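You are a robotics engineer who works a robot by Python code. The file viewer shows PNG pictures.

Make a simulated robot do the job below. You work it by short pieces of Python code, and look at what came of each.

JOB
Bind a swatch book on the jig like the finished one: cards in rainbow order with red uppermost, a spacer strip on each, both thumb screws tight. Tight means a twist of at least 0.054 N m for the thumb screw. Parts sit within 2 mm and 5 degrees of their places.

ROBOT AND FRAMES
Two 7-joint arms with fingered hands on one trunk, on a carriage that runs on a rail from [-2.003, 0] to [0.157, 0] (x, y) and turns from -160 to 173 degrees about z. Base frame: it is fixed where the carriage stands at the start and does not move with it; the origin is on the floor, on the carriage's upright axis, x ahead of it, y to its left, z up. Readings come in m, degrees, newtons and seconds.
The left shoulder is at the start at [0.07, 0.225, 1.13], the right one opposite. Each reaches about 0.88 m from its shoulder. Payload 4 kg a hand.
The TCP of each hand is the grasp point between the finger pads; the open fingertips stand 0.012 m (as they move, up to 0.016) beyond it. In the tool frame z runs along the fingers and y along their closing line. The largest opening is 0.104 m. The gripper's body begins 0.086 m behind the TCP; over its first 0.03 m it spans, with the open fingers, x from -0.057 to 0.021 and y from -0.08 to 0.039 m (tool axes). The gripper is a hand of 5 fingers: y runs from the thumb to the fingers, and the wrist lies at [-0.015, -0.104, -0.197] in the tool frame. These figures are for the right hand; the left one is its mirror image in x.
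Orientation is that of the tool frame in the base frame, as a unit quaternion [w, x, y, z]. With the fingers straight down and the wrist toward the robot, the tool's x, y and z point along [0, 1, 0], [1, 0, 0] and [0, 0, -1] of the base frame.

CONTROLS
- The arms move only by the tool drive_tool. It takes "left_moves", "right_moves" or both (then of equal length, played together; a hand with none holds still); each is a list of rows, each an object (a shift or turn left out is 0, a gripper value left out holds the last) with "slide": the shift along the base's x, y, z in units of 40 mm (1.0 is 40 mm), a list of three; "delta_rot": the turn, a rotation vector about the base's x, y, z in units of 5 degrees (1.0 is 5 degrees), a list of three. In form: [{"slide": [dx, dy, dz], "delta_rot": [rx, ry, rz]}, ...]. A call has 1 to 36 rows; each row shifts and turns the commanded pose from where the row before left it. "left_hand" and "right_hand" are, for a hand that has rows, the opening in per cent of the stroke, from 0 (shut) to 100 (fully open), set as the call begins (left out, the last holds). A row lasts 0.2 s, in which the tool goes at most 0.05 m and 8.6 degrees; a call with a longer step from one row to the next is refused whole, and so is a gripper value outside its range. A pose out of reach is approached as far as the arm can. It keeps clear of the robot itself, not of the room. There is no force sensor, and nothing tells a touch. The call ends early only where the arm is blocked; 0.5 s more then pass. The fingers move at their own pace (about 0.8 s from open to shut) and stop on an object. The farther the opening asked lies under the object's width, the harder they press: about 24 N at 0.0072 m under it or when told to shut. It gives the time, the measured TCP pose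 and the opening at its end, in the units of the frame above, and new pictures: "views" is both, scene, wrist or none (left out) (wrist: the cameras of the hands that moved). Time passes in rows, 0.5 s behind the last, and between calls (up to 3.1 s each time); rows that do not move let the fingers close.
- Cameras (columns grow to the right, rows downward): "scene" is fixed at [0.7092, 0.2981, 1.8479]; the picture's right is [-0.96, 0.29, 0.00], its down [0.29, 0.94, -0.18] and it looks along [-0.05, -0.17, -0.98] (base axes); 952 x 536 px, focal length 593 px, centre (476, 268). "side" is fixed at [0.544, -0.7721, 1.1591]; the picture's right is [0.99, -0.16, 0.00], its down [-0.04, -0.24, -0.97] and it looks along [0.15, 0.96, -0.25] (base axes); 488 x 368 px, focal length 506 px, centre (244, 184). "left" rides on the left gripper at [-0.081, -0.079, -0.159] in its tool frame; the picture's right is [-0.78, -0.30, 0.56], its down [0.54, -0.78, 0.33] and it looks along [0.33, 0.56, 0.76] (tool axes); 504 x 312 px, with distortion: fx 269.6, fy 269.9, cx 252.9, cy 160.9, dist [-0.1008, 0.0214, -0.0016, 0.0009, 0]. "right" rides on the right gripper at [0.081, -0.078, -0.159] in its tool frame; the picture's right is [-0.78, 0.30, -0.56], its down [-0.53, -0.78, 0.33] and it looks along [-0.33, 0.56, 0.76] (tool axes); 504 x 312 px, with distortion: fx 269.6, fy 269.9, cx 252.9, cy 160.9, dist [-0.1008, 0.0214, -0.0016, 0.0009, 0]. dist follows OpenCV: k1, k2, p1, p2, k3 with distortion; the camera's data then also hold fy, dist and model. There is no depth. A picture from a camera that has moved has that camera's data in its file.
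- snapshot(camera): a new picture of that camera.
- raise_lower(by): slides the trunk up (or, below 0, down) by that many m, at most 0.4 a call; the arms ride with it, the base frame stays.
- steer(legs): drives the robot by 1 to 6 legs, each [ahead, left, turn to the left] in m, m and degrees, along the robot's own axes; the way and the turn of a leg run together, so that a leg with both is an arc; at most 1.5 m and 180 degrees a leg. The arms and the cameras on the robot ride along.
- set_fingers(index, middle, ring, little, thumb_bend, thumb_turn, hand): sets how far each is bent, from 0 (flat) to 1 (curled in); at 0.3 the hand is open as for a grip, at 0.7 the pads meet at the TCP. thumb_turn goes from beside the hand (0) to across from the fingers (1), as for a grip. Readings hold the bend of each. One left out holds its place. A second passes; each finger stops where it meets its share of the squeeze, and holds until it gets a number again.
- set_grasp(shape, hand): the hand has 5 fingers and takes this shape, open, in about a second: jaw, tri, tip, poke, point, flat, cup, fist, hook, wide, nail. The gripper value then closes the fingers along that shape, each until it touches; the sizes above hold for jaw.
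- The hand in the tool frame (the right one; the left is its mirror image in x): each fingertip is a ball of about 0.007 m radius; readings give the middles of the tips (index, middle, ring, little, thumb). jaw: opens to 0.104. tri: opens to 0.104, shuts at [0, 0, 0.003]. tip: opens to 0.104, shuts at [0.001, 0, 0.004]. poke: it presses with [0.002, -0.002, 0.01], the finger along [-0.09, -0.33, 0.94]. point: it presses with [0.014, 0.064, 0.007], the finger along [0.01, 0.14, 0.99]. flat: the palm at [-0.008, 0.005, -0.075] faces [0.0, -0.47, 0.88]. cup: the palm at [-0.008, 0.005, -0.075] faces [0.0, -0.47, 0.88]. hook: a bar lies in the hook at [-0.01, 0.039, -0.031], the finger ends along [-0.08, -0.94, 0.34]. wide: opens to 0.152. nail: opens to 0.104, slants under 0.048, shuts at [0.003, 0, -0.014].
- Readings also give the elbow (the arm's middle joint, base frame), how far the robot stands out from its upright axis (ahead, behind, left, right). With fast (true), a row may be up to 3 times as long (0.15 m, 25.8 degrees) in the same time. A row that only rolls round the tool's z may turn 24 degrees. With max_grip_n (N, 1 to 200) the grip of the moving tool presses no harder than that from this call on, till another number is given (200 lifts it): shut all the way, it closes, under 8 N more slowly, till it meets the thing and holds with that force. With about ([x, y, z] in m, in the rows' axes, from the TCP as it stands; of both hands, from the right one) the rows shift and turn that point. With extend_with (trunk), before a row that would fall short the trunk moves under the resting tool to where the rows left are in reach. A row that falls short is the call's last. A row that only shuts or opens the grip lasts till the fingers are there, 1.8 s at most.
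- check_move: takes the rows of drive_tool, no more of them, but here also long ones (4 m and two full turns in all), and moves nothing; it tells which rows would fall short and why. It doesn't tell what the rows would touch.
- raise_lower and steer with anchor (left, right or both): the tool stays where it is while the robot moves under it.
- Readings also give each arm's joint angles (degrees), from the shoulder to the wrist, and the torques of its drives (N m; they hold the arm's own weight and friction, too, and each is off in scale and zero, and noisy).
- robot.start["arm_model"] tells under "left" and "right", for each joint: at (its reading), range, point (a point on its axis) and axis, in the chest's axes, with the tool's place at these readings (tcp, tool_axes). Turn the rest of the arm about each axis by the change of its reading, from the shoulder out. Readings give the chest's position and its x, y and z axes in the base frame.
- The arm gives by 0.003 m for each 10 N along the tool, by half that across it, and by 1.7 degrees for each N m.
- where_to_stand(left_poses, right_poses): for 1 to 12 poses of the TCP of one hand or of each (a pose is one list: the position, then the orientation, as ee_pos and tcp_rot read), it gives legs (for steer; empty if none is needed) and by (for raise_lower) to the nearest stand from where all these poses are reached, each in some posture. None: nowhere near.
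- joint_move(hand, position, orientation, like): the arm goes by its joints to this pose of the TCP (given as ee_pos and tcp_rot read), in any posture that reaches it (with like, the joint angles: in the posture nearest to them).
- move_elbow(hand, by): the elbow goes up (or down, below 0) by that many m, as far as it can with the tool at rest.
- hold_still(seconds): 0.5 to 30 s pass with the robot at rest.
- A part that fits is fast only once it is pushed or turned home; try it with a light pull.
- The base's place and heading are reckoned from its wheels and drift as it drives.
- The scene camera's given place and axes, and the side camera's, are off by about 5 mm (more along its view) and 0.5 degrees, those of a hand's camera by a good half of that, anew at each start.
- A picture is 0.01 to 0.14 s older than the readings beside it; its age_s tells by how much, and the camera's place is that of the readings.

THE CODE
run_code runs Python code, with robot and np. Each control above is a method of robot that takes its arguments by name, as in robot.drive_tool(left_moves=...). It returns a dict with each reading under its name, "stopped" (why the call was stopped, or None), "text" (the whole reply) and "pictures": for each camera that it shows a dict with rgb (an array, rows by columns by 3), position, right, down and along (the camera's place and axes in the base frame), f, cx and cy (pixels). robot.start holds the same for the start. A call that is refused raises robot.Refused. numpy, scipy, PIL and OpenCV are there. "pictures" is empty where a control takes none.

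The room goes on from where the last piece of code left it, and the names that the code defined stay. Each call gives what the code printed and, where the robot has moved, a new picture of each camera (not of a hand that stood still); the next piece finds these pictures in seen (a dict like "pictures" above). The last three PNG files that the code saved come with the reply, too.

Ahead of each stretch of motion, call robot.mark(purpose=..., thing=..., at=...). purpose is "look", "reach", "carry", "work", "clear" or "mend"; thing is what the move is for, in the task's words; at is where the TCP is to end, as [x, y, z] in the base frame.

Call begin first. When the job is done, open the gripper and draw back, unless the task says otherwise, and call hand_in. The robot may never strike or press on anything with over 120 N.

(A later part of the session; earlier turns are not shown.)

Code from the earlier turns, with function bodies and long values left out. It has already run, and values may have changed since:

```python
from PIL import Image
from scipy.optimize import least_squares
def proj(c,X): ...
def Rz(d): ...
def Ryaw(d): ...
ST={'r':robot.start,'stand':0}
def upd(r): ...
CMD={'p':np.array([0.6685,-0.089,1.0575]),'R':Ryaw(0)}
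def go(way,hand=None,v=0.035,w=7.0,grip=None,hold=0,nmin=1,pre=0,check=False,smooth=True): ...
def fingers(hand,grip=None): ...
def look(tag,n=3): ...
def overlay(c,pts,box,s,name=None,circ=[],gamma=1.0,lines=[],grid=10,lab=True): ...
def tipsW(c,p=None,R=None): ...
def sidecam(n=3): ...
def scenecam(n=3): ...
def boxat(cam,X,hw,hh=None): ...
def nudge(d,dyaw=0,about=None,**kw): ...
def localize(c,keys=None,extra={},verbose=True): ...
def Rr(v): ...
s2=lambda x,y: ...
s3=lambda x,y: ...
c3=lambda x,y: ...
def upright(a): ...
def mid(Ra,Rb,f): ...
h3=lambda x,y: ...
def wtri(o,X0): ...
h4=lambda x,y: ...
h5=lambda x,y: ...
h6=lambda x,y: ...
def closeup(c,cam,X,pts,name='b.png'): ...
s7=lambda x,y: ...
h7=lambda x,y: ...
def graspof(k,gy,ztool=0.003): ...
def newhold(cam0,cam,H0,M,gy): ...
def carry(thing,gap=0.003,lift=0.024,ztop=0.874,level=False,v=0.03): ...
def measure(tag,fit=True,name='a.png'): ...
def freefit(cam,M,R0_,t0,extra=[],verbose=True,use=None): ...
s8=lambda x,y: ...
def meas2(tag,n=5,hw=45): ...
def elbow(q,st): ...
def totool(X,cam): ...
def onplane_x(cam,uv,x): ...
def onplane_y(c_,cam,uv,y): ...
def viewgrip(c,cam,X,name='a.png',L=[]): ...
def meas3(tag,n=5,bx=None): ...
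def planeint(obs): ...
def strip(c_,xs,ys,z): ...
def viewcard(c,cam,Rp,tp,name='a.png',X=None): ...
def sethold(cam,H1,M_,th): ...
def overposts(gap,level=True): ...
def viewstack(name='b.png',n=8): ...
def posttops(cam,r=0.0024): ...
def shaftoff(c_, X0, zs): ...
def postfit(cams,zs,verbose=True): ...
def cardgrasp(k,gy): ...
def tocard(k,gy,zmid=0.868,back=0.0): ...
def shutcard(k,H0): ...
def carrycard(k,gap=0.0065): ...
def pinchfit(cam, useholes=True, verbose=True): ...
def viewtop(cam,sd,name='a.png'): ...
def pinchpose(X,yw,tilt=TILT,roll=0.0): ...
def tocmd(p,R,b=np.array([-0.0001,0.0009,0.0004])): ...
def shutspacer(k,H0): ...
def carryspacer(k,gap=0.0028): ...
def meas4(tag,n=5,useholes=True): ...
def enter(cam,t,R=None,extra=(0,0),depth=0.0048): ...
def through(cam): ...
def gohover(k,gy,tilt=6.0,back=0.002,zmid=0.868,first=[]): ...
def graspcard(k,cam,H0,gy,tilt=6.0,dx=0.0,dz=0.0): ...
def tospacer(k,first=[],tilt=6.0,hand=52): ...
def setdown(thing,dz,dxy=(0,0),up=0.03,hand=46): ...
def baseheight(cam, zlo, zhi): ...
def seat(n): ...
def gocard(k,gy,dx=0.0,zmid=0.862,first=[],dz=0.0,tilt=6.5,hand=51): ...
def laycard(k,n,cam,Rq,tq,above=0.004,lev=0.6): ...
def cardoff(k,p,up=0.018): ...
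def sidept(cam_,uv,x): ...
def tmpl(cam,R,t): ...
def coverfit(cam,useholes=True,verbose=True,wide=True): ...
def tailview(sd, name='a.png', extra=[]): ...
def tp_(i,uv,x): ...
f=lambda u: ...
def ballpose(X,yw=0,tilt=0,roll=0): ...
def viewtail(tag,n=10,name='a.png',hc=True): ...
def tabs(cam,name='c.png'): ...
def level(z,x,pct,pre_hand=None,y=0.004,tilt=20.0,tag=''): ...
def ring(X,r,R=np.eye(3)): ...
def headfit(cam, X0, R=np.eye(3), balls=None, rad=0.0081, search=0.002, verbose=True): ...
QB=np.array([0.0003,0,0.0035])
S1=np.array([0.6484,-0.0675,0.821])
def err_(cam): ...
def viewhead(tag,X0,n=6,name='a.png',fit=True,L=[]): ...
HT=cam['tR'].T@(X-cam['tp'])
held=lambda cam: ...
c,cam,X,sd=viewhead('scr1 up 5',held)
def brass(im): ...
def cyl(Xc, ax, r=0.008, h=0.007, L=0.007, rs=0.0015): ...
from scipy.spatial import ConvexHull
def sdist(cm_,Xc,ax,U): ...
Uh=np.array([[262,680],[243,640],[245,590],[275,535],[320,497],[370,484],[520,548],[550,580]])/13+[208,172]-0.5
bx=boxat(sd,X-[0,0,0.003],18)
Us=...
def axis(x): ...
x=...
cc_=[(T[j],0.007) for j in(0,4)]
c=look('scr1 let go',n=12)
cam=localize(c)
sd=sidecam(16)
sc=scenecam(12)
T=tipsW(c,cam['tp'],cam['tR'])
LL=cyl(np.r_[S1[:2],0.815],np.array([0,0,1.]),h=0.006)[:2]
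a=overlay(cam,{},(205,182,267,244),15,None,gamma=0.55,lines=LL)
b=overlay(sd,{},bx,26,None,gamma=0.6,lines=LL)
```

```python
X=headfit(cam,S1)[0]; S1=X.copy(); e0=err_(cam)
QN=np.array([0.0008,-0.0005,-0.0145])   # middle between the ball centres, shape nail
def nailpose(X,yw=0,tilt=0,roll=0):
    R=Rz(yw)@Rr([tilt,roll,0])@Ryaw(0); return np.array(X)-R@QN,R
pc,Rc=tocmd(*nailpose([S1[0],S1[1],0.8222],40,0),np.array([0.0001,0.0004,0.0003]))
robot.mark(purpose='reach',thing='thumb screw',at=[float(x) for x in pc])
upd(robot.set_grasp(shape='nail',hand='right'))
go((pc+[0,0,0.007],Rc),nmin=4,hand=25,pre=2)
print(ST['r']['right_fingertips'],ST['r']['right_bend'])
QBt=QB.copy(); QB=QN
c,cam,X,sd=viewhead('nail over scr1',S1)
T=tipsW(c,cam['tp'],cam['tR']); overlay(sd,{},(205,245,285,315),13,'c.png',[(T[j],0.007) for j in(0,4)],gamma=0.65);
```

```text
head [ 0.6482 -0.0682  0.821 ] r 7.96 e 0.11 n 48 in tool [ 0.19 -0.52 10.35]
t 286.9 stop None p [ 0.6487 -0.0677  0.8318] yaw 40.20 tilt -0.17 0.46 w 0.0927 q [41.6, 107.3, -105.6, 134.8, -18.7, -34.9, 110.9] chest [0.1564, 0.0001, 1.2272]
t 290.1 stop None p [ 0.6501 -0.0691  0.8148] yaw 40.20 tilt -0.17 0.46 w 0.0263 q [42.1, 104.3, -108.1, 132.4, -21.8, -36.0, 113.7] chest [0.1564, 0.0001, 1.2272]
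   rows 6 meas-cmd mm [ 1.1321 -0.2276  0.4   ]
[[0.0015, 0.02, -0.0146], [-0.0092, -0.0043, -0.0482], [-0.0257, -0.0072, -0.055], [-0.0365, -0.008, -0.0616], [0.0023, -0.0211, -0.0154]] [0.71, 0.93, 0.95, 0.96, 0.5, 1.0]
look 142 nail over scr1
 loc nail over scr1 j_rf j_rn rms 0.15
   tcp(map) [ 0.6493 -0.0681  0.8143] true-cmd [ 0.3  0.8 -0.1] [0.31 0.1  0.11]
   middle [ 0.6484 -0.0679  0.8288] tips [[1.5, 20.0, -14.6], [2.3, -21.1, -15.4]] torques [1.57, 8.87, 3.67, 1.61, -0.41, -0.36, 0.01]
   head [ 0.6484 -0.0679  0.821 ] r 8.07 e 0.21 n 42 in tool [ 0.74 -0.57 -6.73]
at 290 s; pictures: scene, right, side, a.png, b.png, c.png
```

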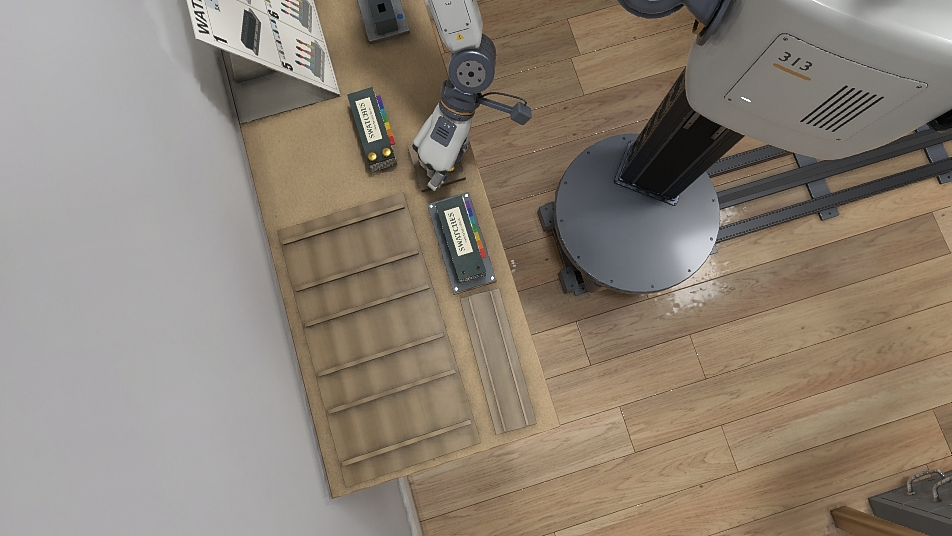

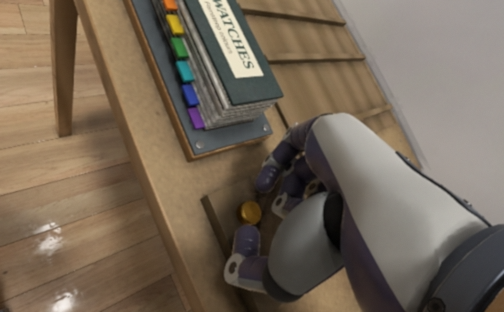

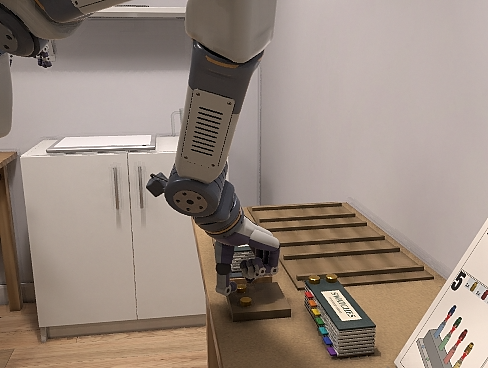

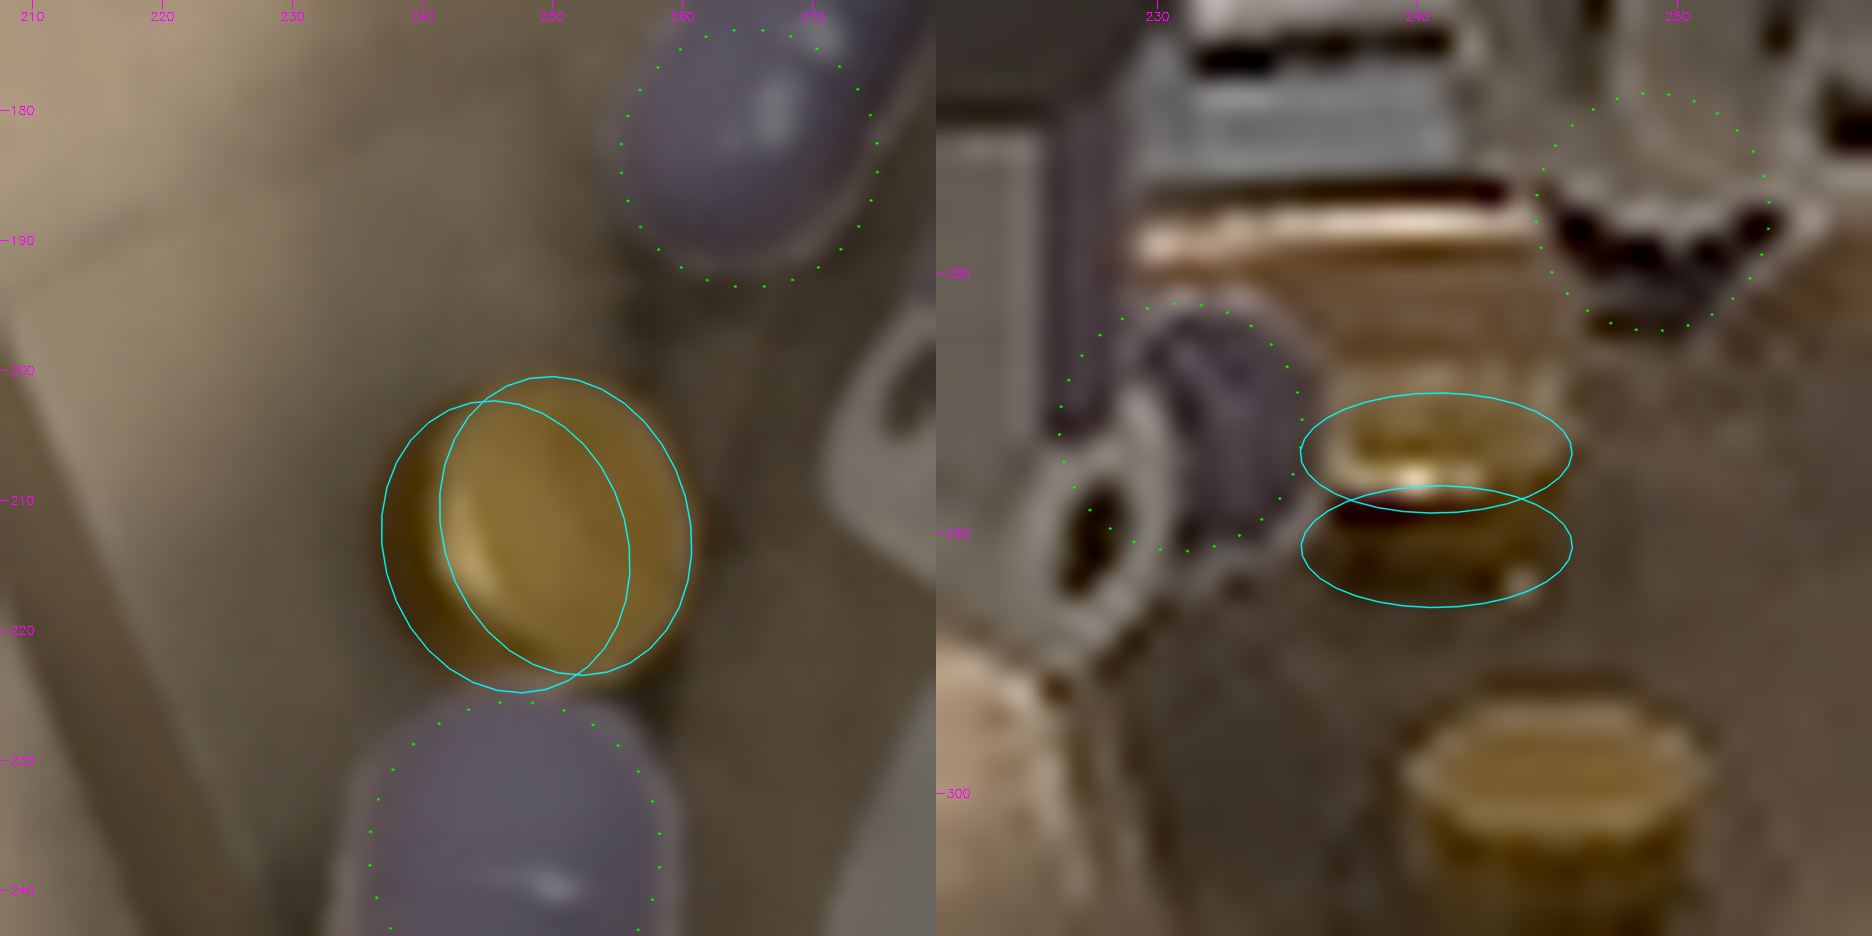

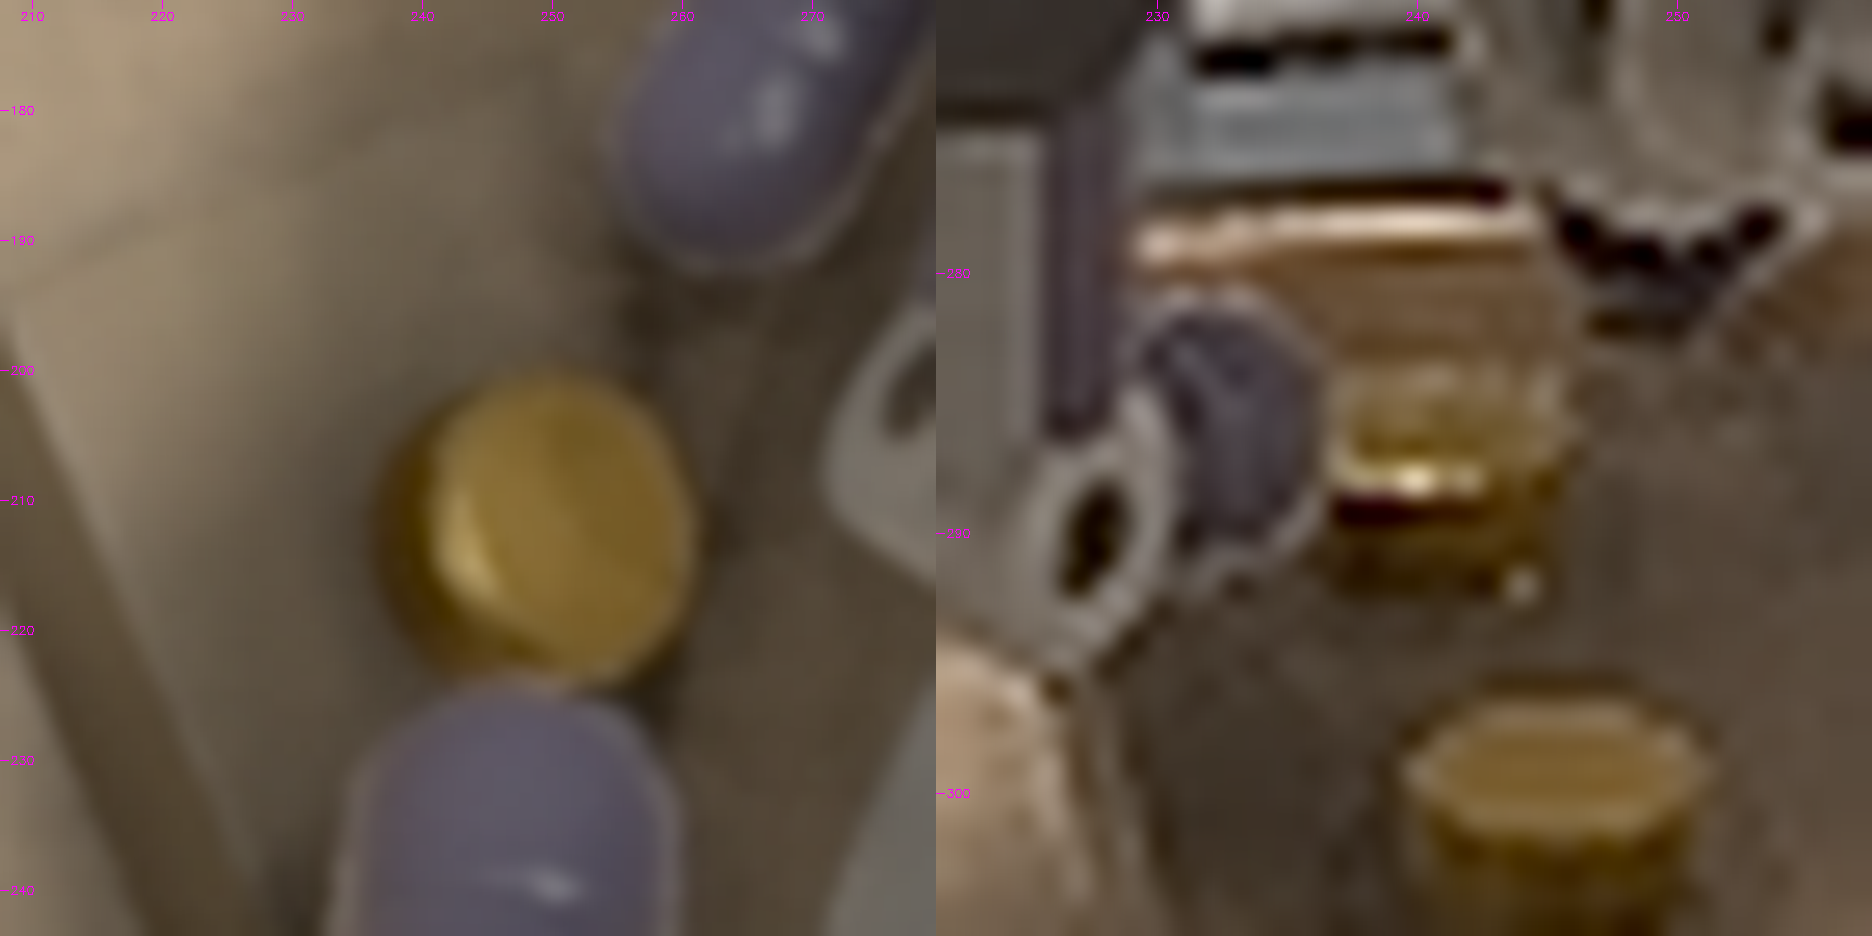

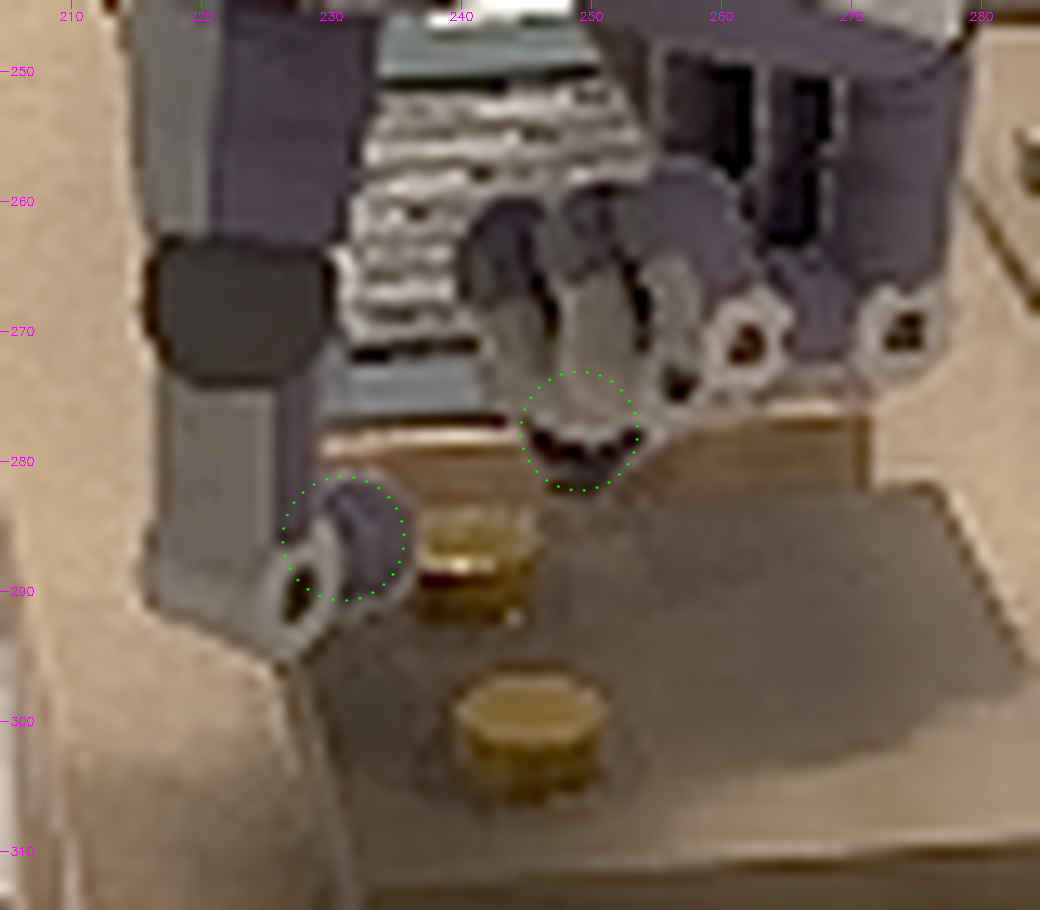

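```python
QN=np.array([0.0024,-0.0005,-0.0148]); QB=QN; S1=np.array([0.6484,-0.0679,0.821])
pc,Rc=tocmd(*nailpose([S1[0],S1[1],0.8216],40,0),0.5*err_(cam)+0.5*np.array([0.0001,0.0005,0.0002]))
go([(pc+[0,0,0.004],Rc),(pc,Rc)],nmin=3)
c,cam,X,sd=viewhead('nails on block',S1)
```

```text
t 291.0 stop None p [ 0.6515 -0.0693  0.8074] yaw 40.20 tilt -0.17 0.46 w 0.0263 q [42.2, 103.4, -108.9, 131.3, -23.1, -36.1, 114.9] chest [0.1564, 0.0001, 1.2272]
   rows 3 meas-cmd mm [1.3762 0.7493 0.6323]
look 143 nails on block
 loc nails on block j_rf j_rn rms 0.16
   tcp(map) [ 0.6507 -0.0691  0.807 ] true-cmd [0.5 0.9 0.3] [0.3  0.1  0.13]
   middle [ 0.6488 -0.0677  0.8218] tips [[1.5, 20.0, -14.6], [2.3, -21.1, -15.4]] torques [1.75, 8.66, 3.95, 1.27, -0.49, -0.37, 0.08]
   head [ 0.6483 -0.0677  0.821 ] r 8.11 e 0.31 n 48 in tool [  2.64  -0.88 -13.96]
at 291 s; pictures: scene, right, side, a.png, b.png
```

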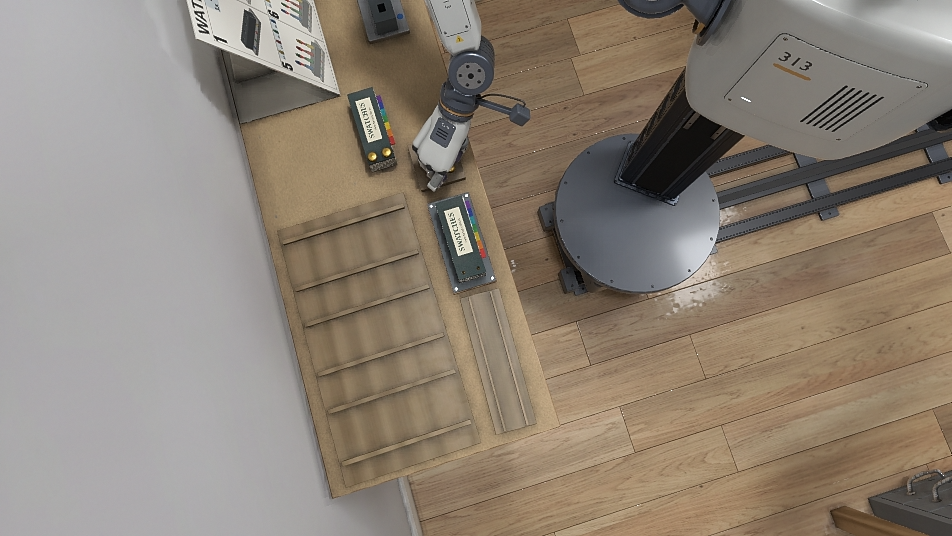

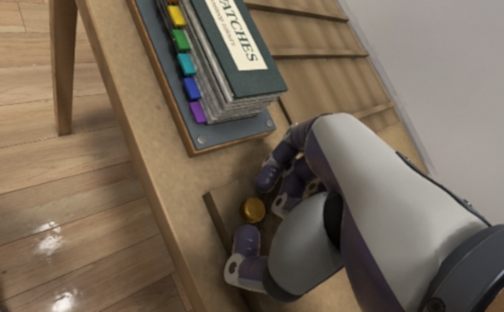

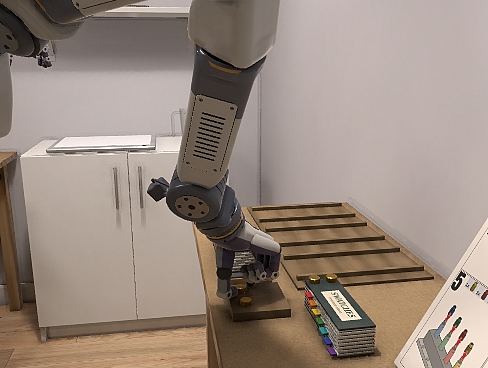

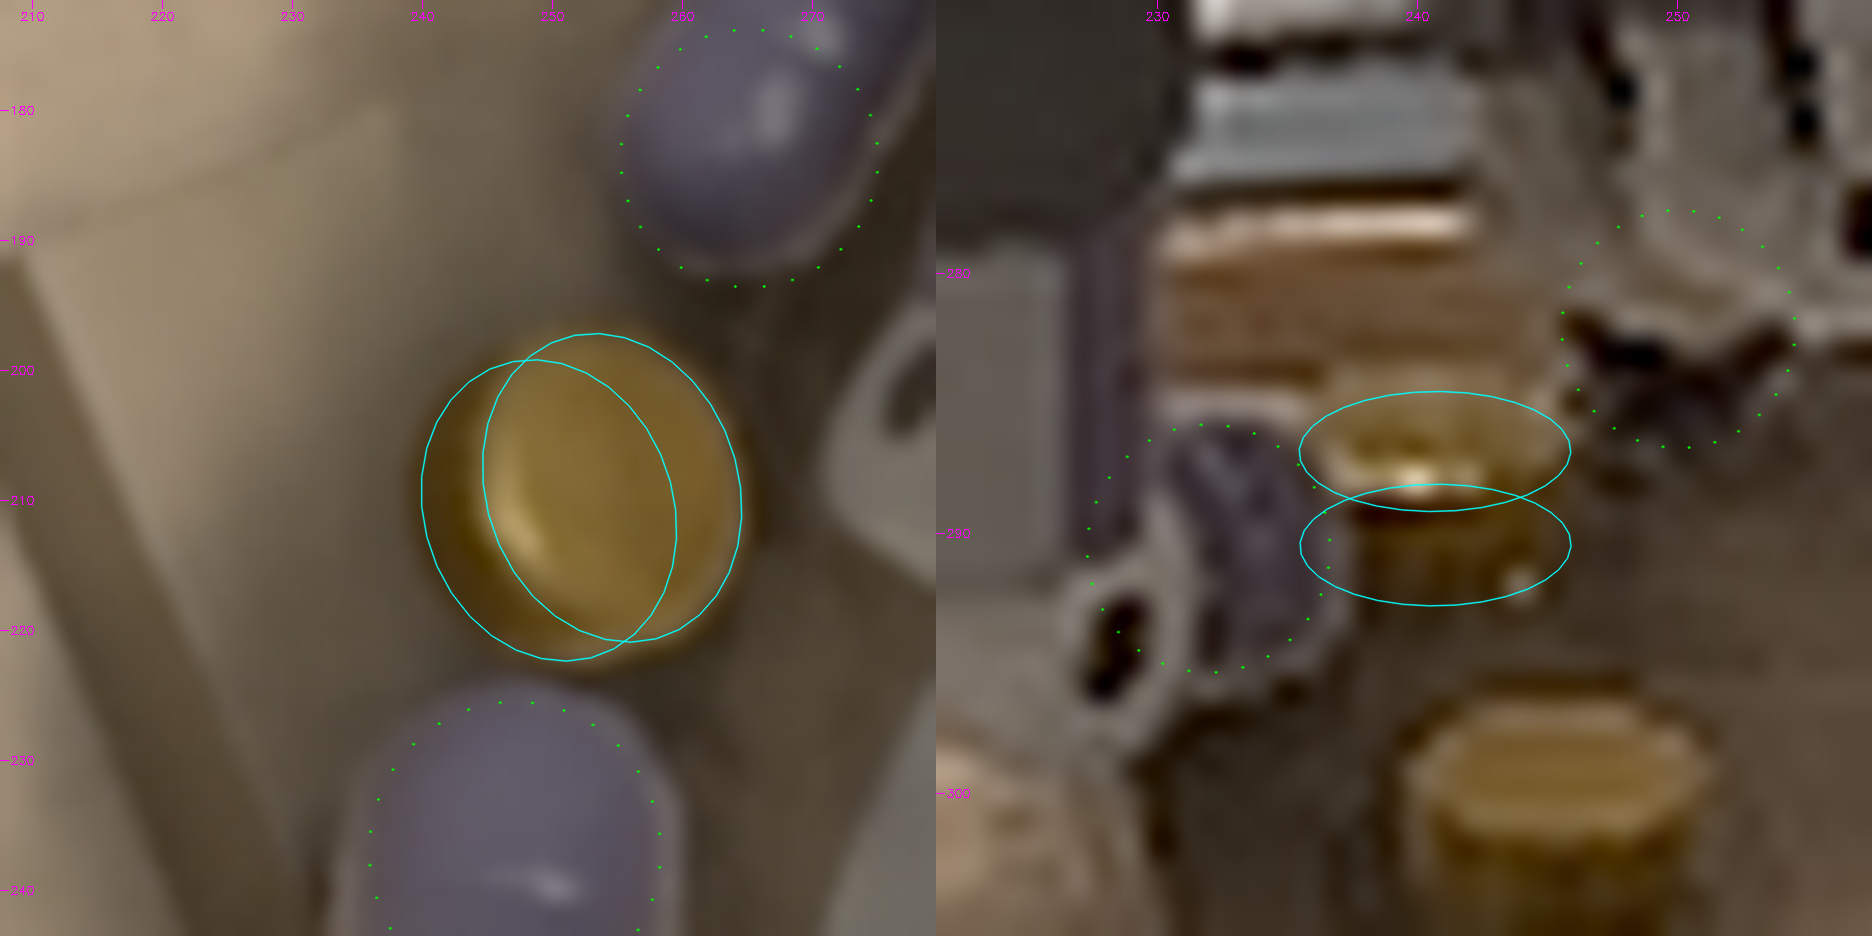

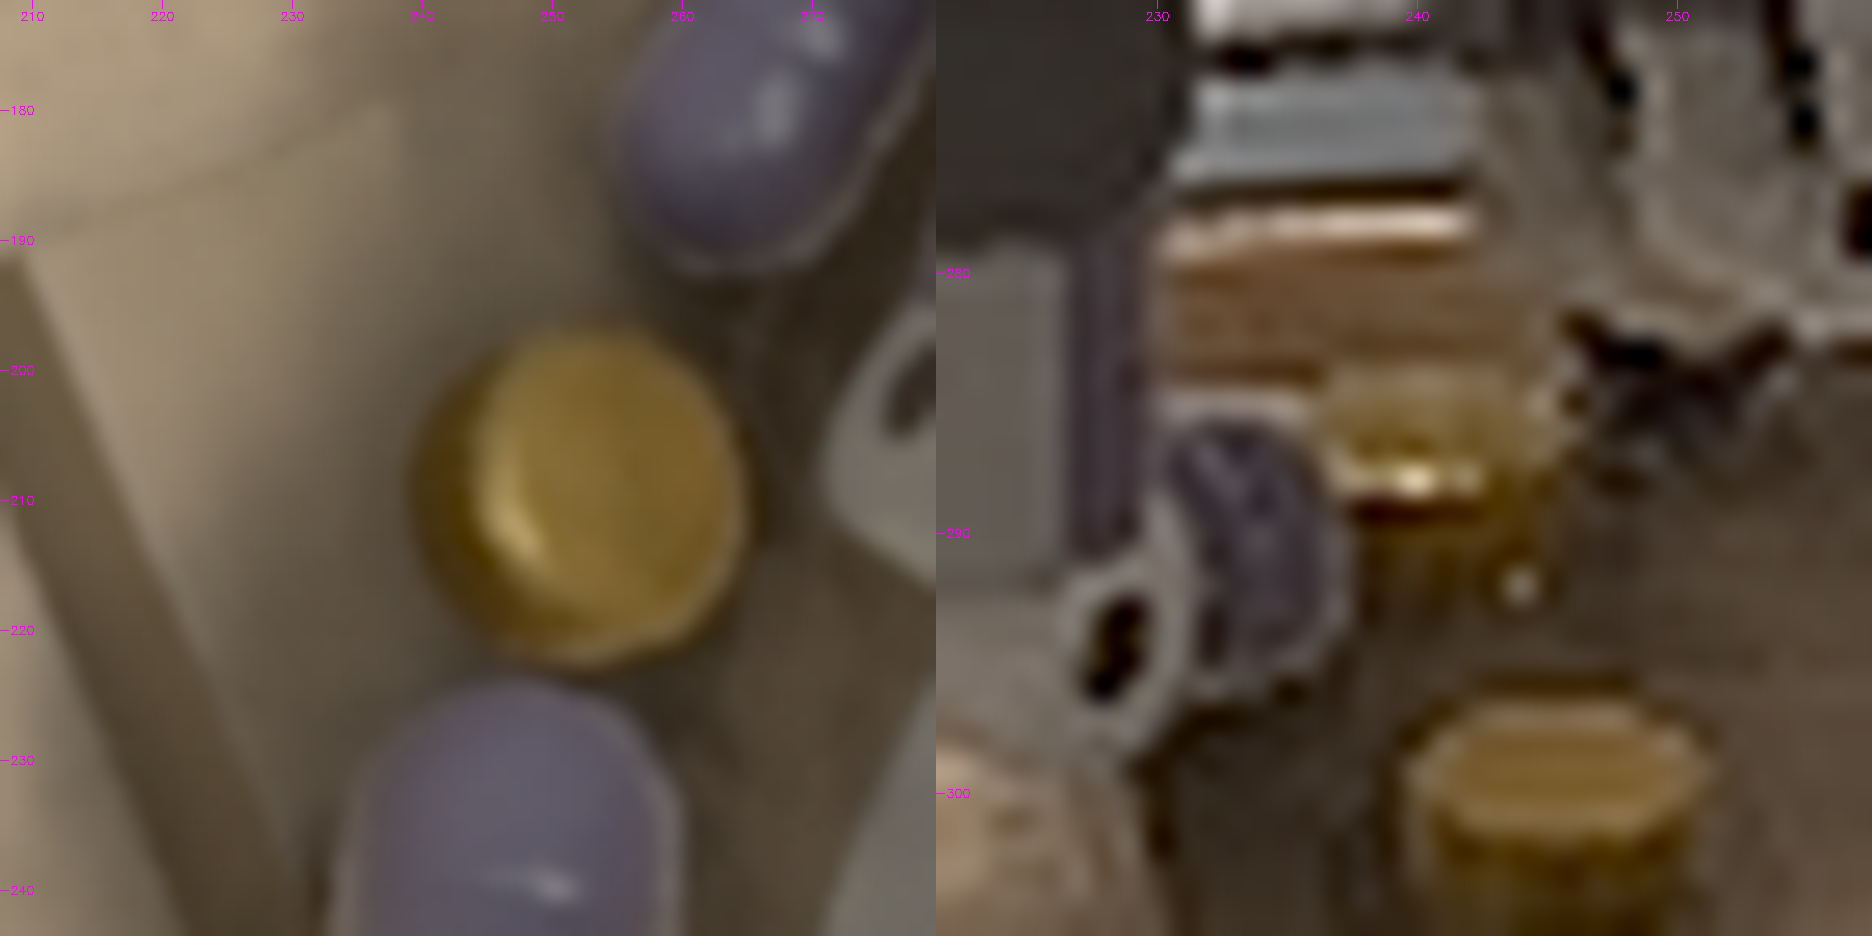

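```python
nudge([0,0,-0.0011]); print(ST['r']['right_fingertips'],ST['r']['right_joint torques'])
fingers(0,5)
c,cam,X,sd=viewhead('scr1 nail gripped',S1)
```

```text
t 291.5 stop None p [ 0.6503 -0.0698  0.8065] yaw 40.20 tilt -0.17 0.46 w 0.0263 q [42.2, 103.3, -109.0, 131.2, -23.3, -36.2, 115.1] chest [0.1562, 0.0001, 1.2272]
   rows 1 meas-cmd mm [0.1762 0.2493 0.8323]
[[0.0015, 0.02, -0.0146], [-0.0092, -0.0043, -0.0482], [-0.0257, -0.0072, -0.055], [-0.0365, -0.008, -0.0616], [0.0023, -0.0211, -0.0154]] [1.03, 9.85, 3.53, 1.48, -0.3, -0.19, 0.05]
t 292.2 stop None p [ 0.6506 -0.0697  0.8067] yaw 40.20 tilt -0.27 0.50 w 0.0148 q [42.3, 103.3, -109.0, 131.2, -23.3, -36.1, 115.1] chest [0.1563, 0.0001, 1.2272]
   tips [[0.0026, 0.0134, -0.0132], [-0.0092, -0.0043, -0.0482], [-0.0257, -0.0072, -0.055], [-0.0365, -0.008, -0.0616], [0.0023, -0.0157, -0.0149]] [0.74, 0.93, 0.95, 0.96, 0.5, 1.0]
look 144 scr1 nail gripped
 loc scr1 nail gripped j_rf j_rn rms 0.12
   tcp(map) [ 0.6506 -0.0691  0.8067] true-cmd [0.4 0.9 1. ] [0.36 0.06 0.12]
   middle [ 0.6486 -0.0677  0.8215] tips [[2.6, 13.4, -13.2], [2.3, -15.7, -14.9]] torques [0.82, 8.61, 2.87, 2.02, -0.19, -0.1, 0.0]
   head [ 0.6483 -0.0674  0.821 ] r 8.13 e 0.09 n 27 in tool [  2.83  -0.55 -14.28]
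at 292 s; pictures: scene, right, side, a.png, b.png
```

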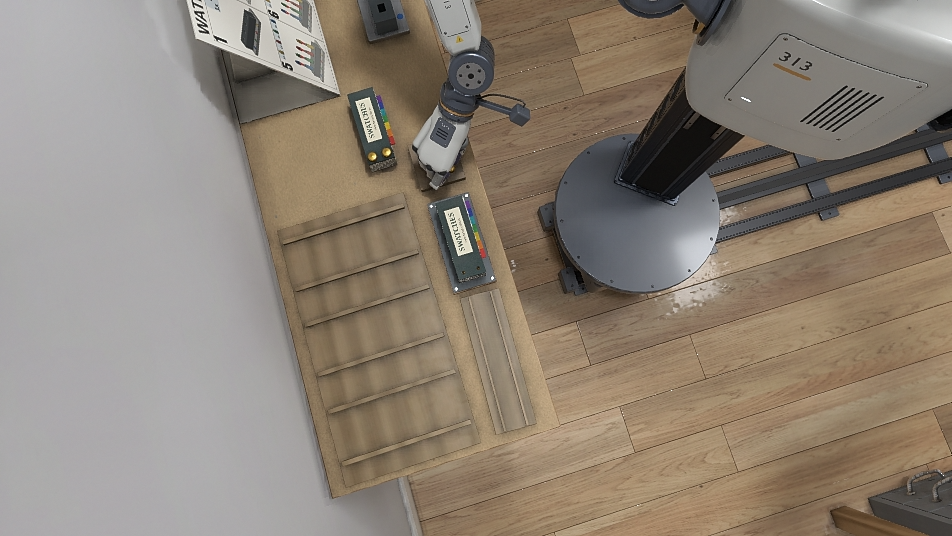

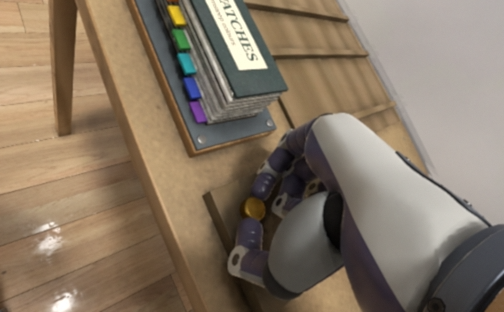

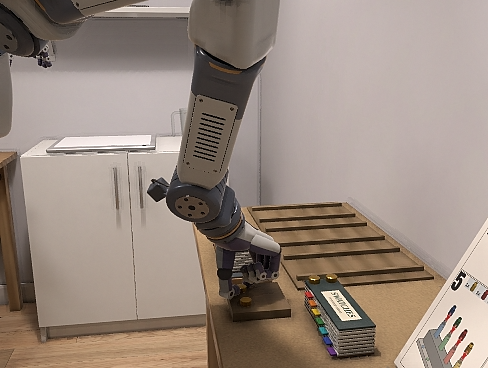

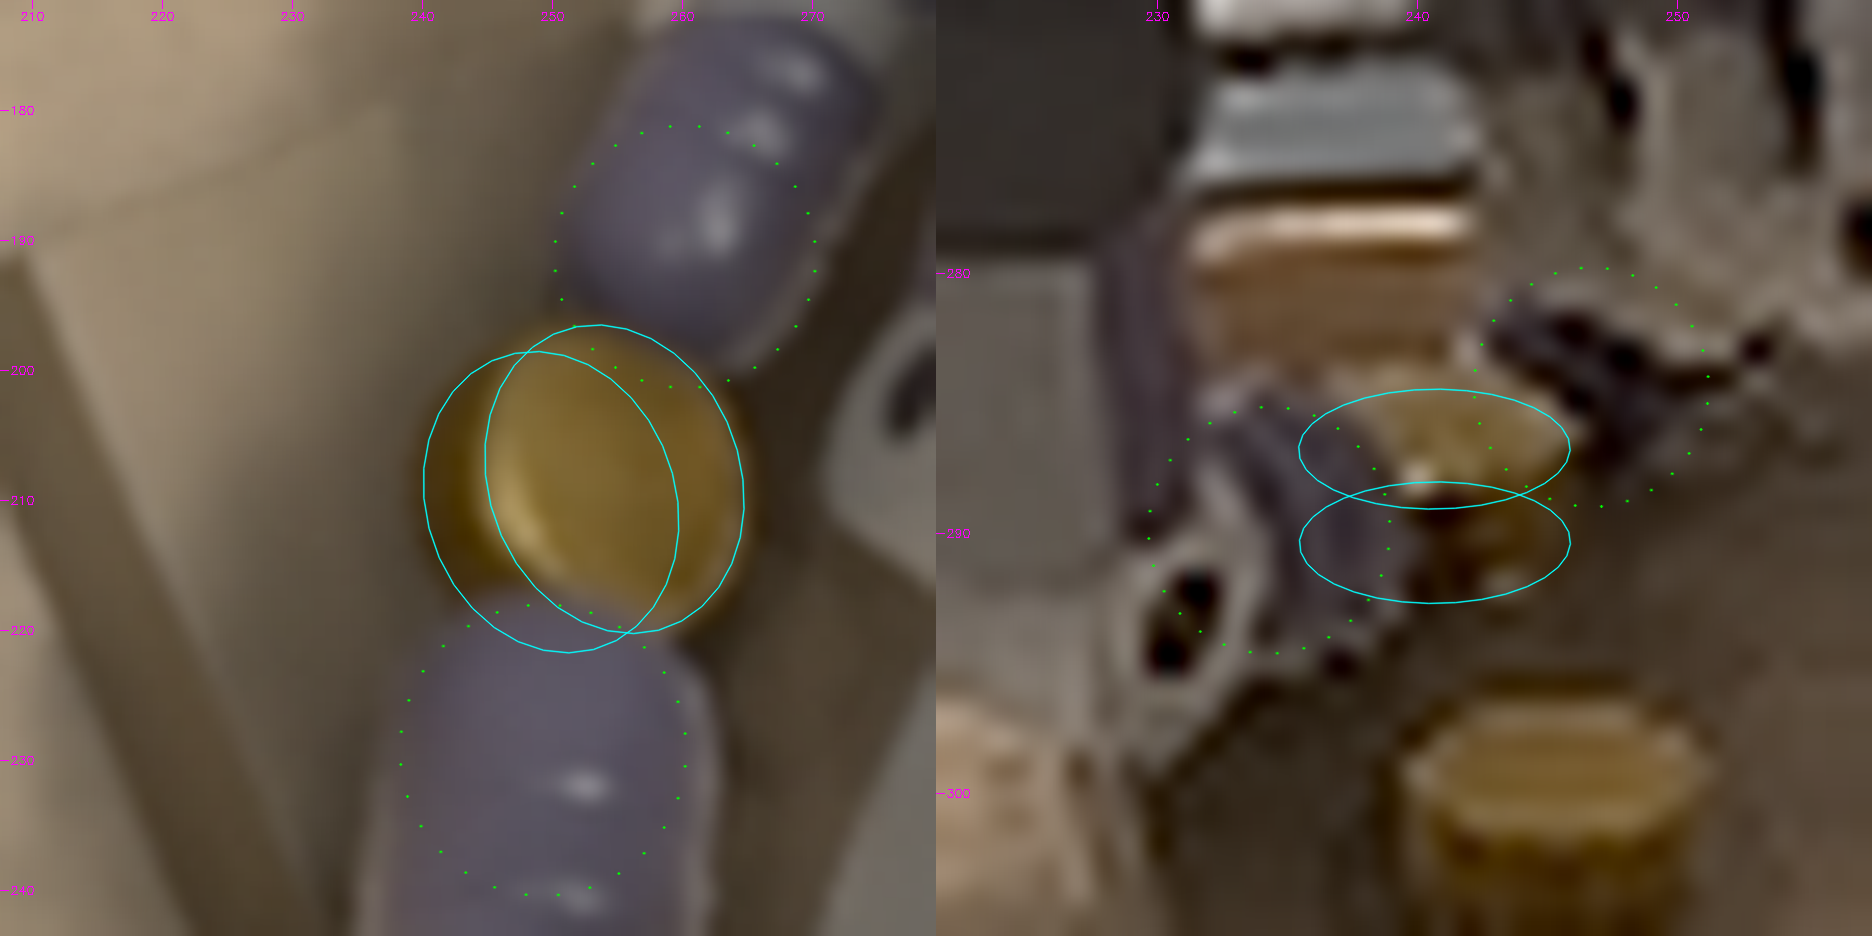

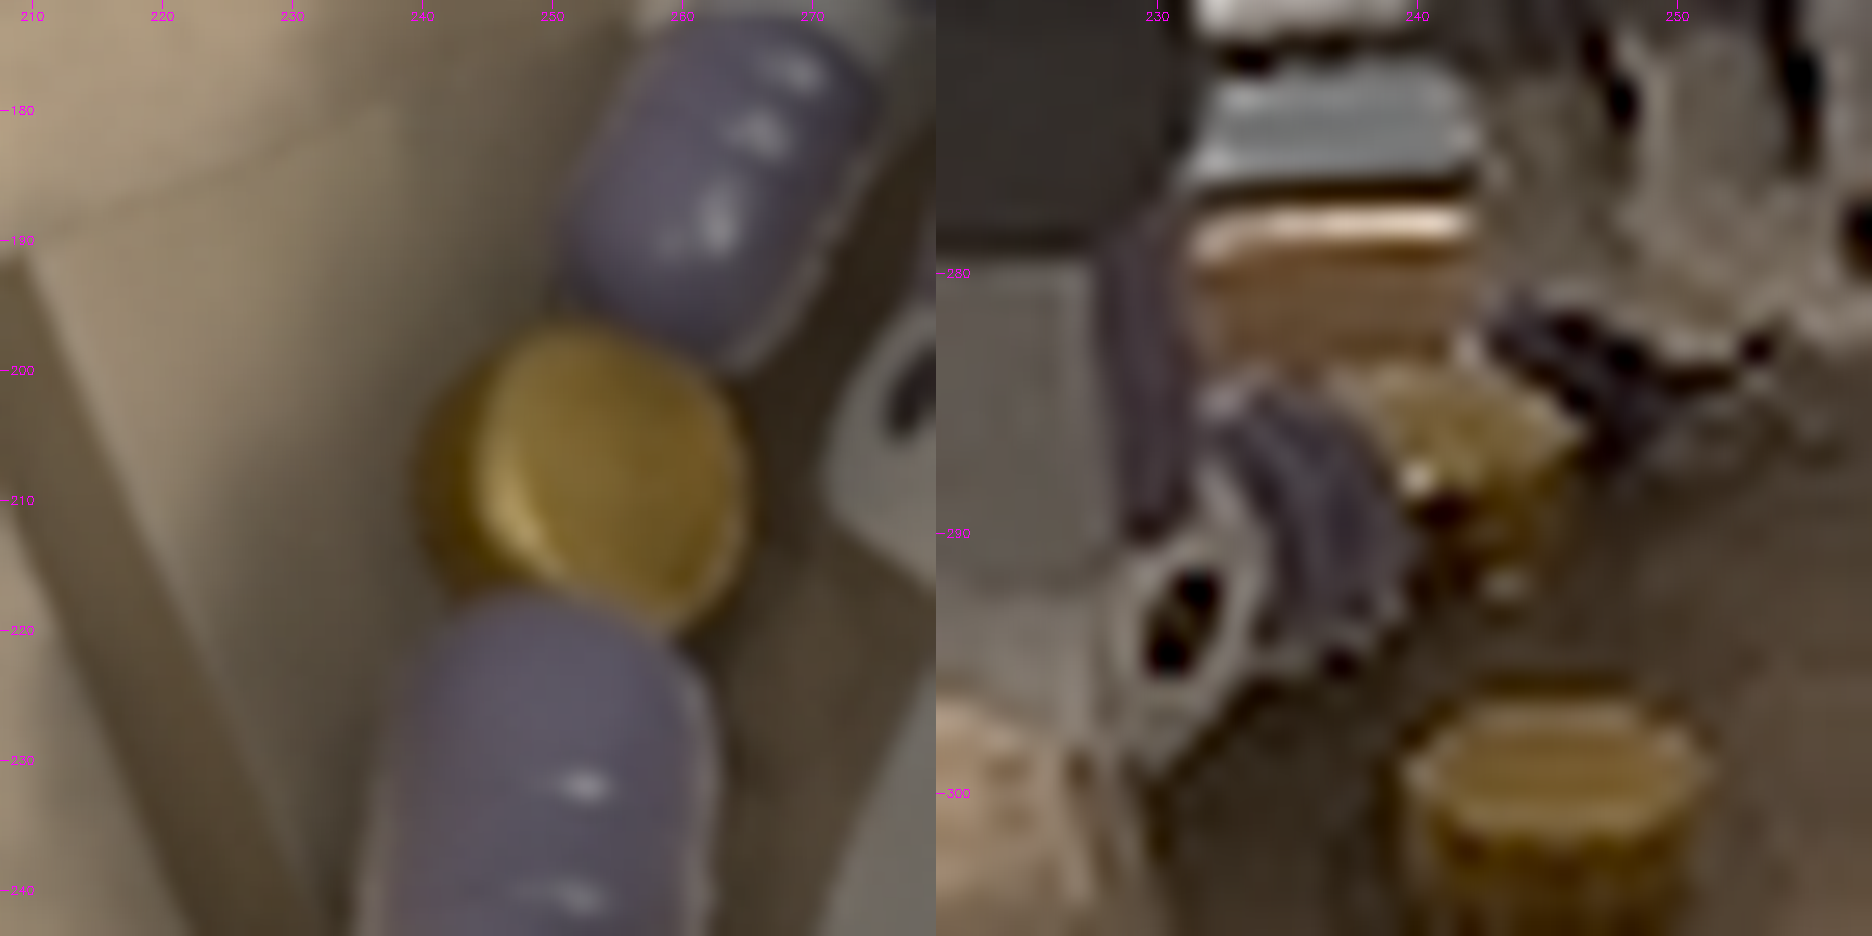

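```python
HT=cam['tR'].T@(X-cam['tp']); c_g1=cam
robot.mark(purpose='carry',thing='thumb screw',at=[0.6809,0.1268,0.851])
nudge([0,0,0.005],nmin=2,pre=1)
c,cam,X,sd=viewhead('scr1 up 4',held)
```

```text
t 293.2 stop None p [ 0.6511 -0.0699  0.8111] yaw 40.20 tilt -0.17 0.46 w 0.011 q [42.1, 104.1, -108.4, 131.7, -22.5, -35.7, 114.3] chest [0.1563, 0.0001, 1.2271]
   rows 3 meas-cmd mm [0.9762 0.1493 0.4323]
look 145 scr1 up 4
 loc scr1 up 4 j_rf j_rn rms 0.09
   tcp(map) [ 0.6508 -0.0695  0.8109] true-cmd [0.7 0.5 0.3] [0.34 0.11 0.09]
   middle [ 0.6489 -0.0681  0.8257] tips [[2.4, 12.0, -12.4], [3.3, -14.7, -14.9]] torques [1.57, 9.19, 3.14, 1.46, -0.56, -0.32, 0.09]
   head [ 0.6485 -0.0676  0.8252] r 8.15 e 0.10 n 22 in tool [  3.06  -0.57 -14.28]
at 293 s; pictures: scene, right, side, a.png, b.png
```

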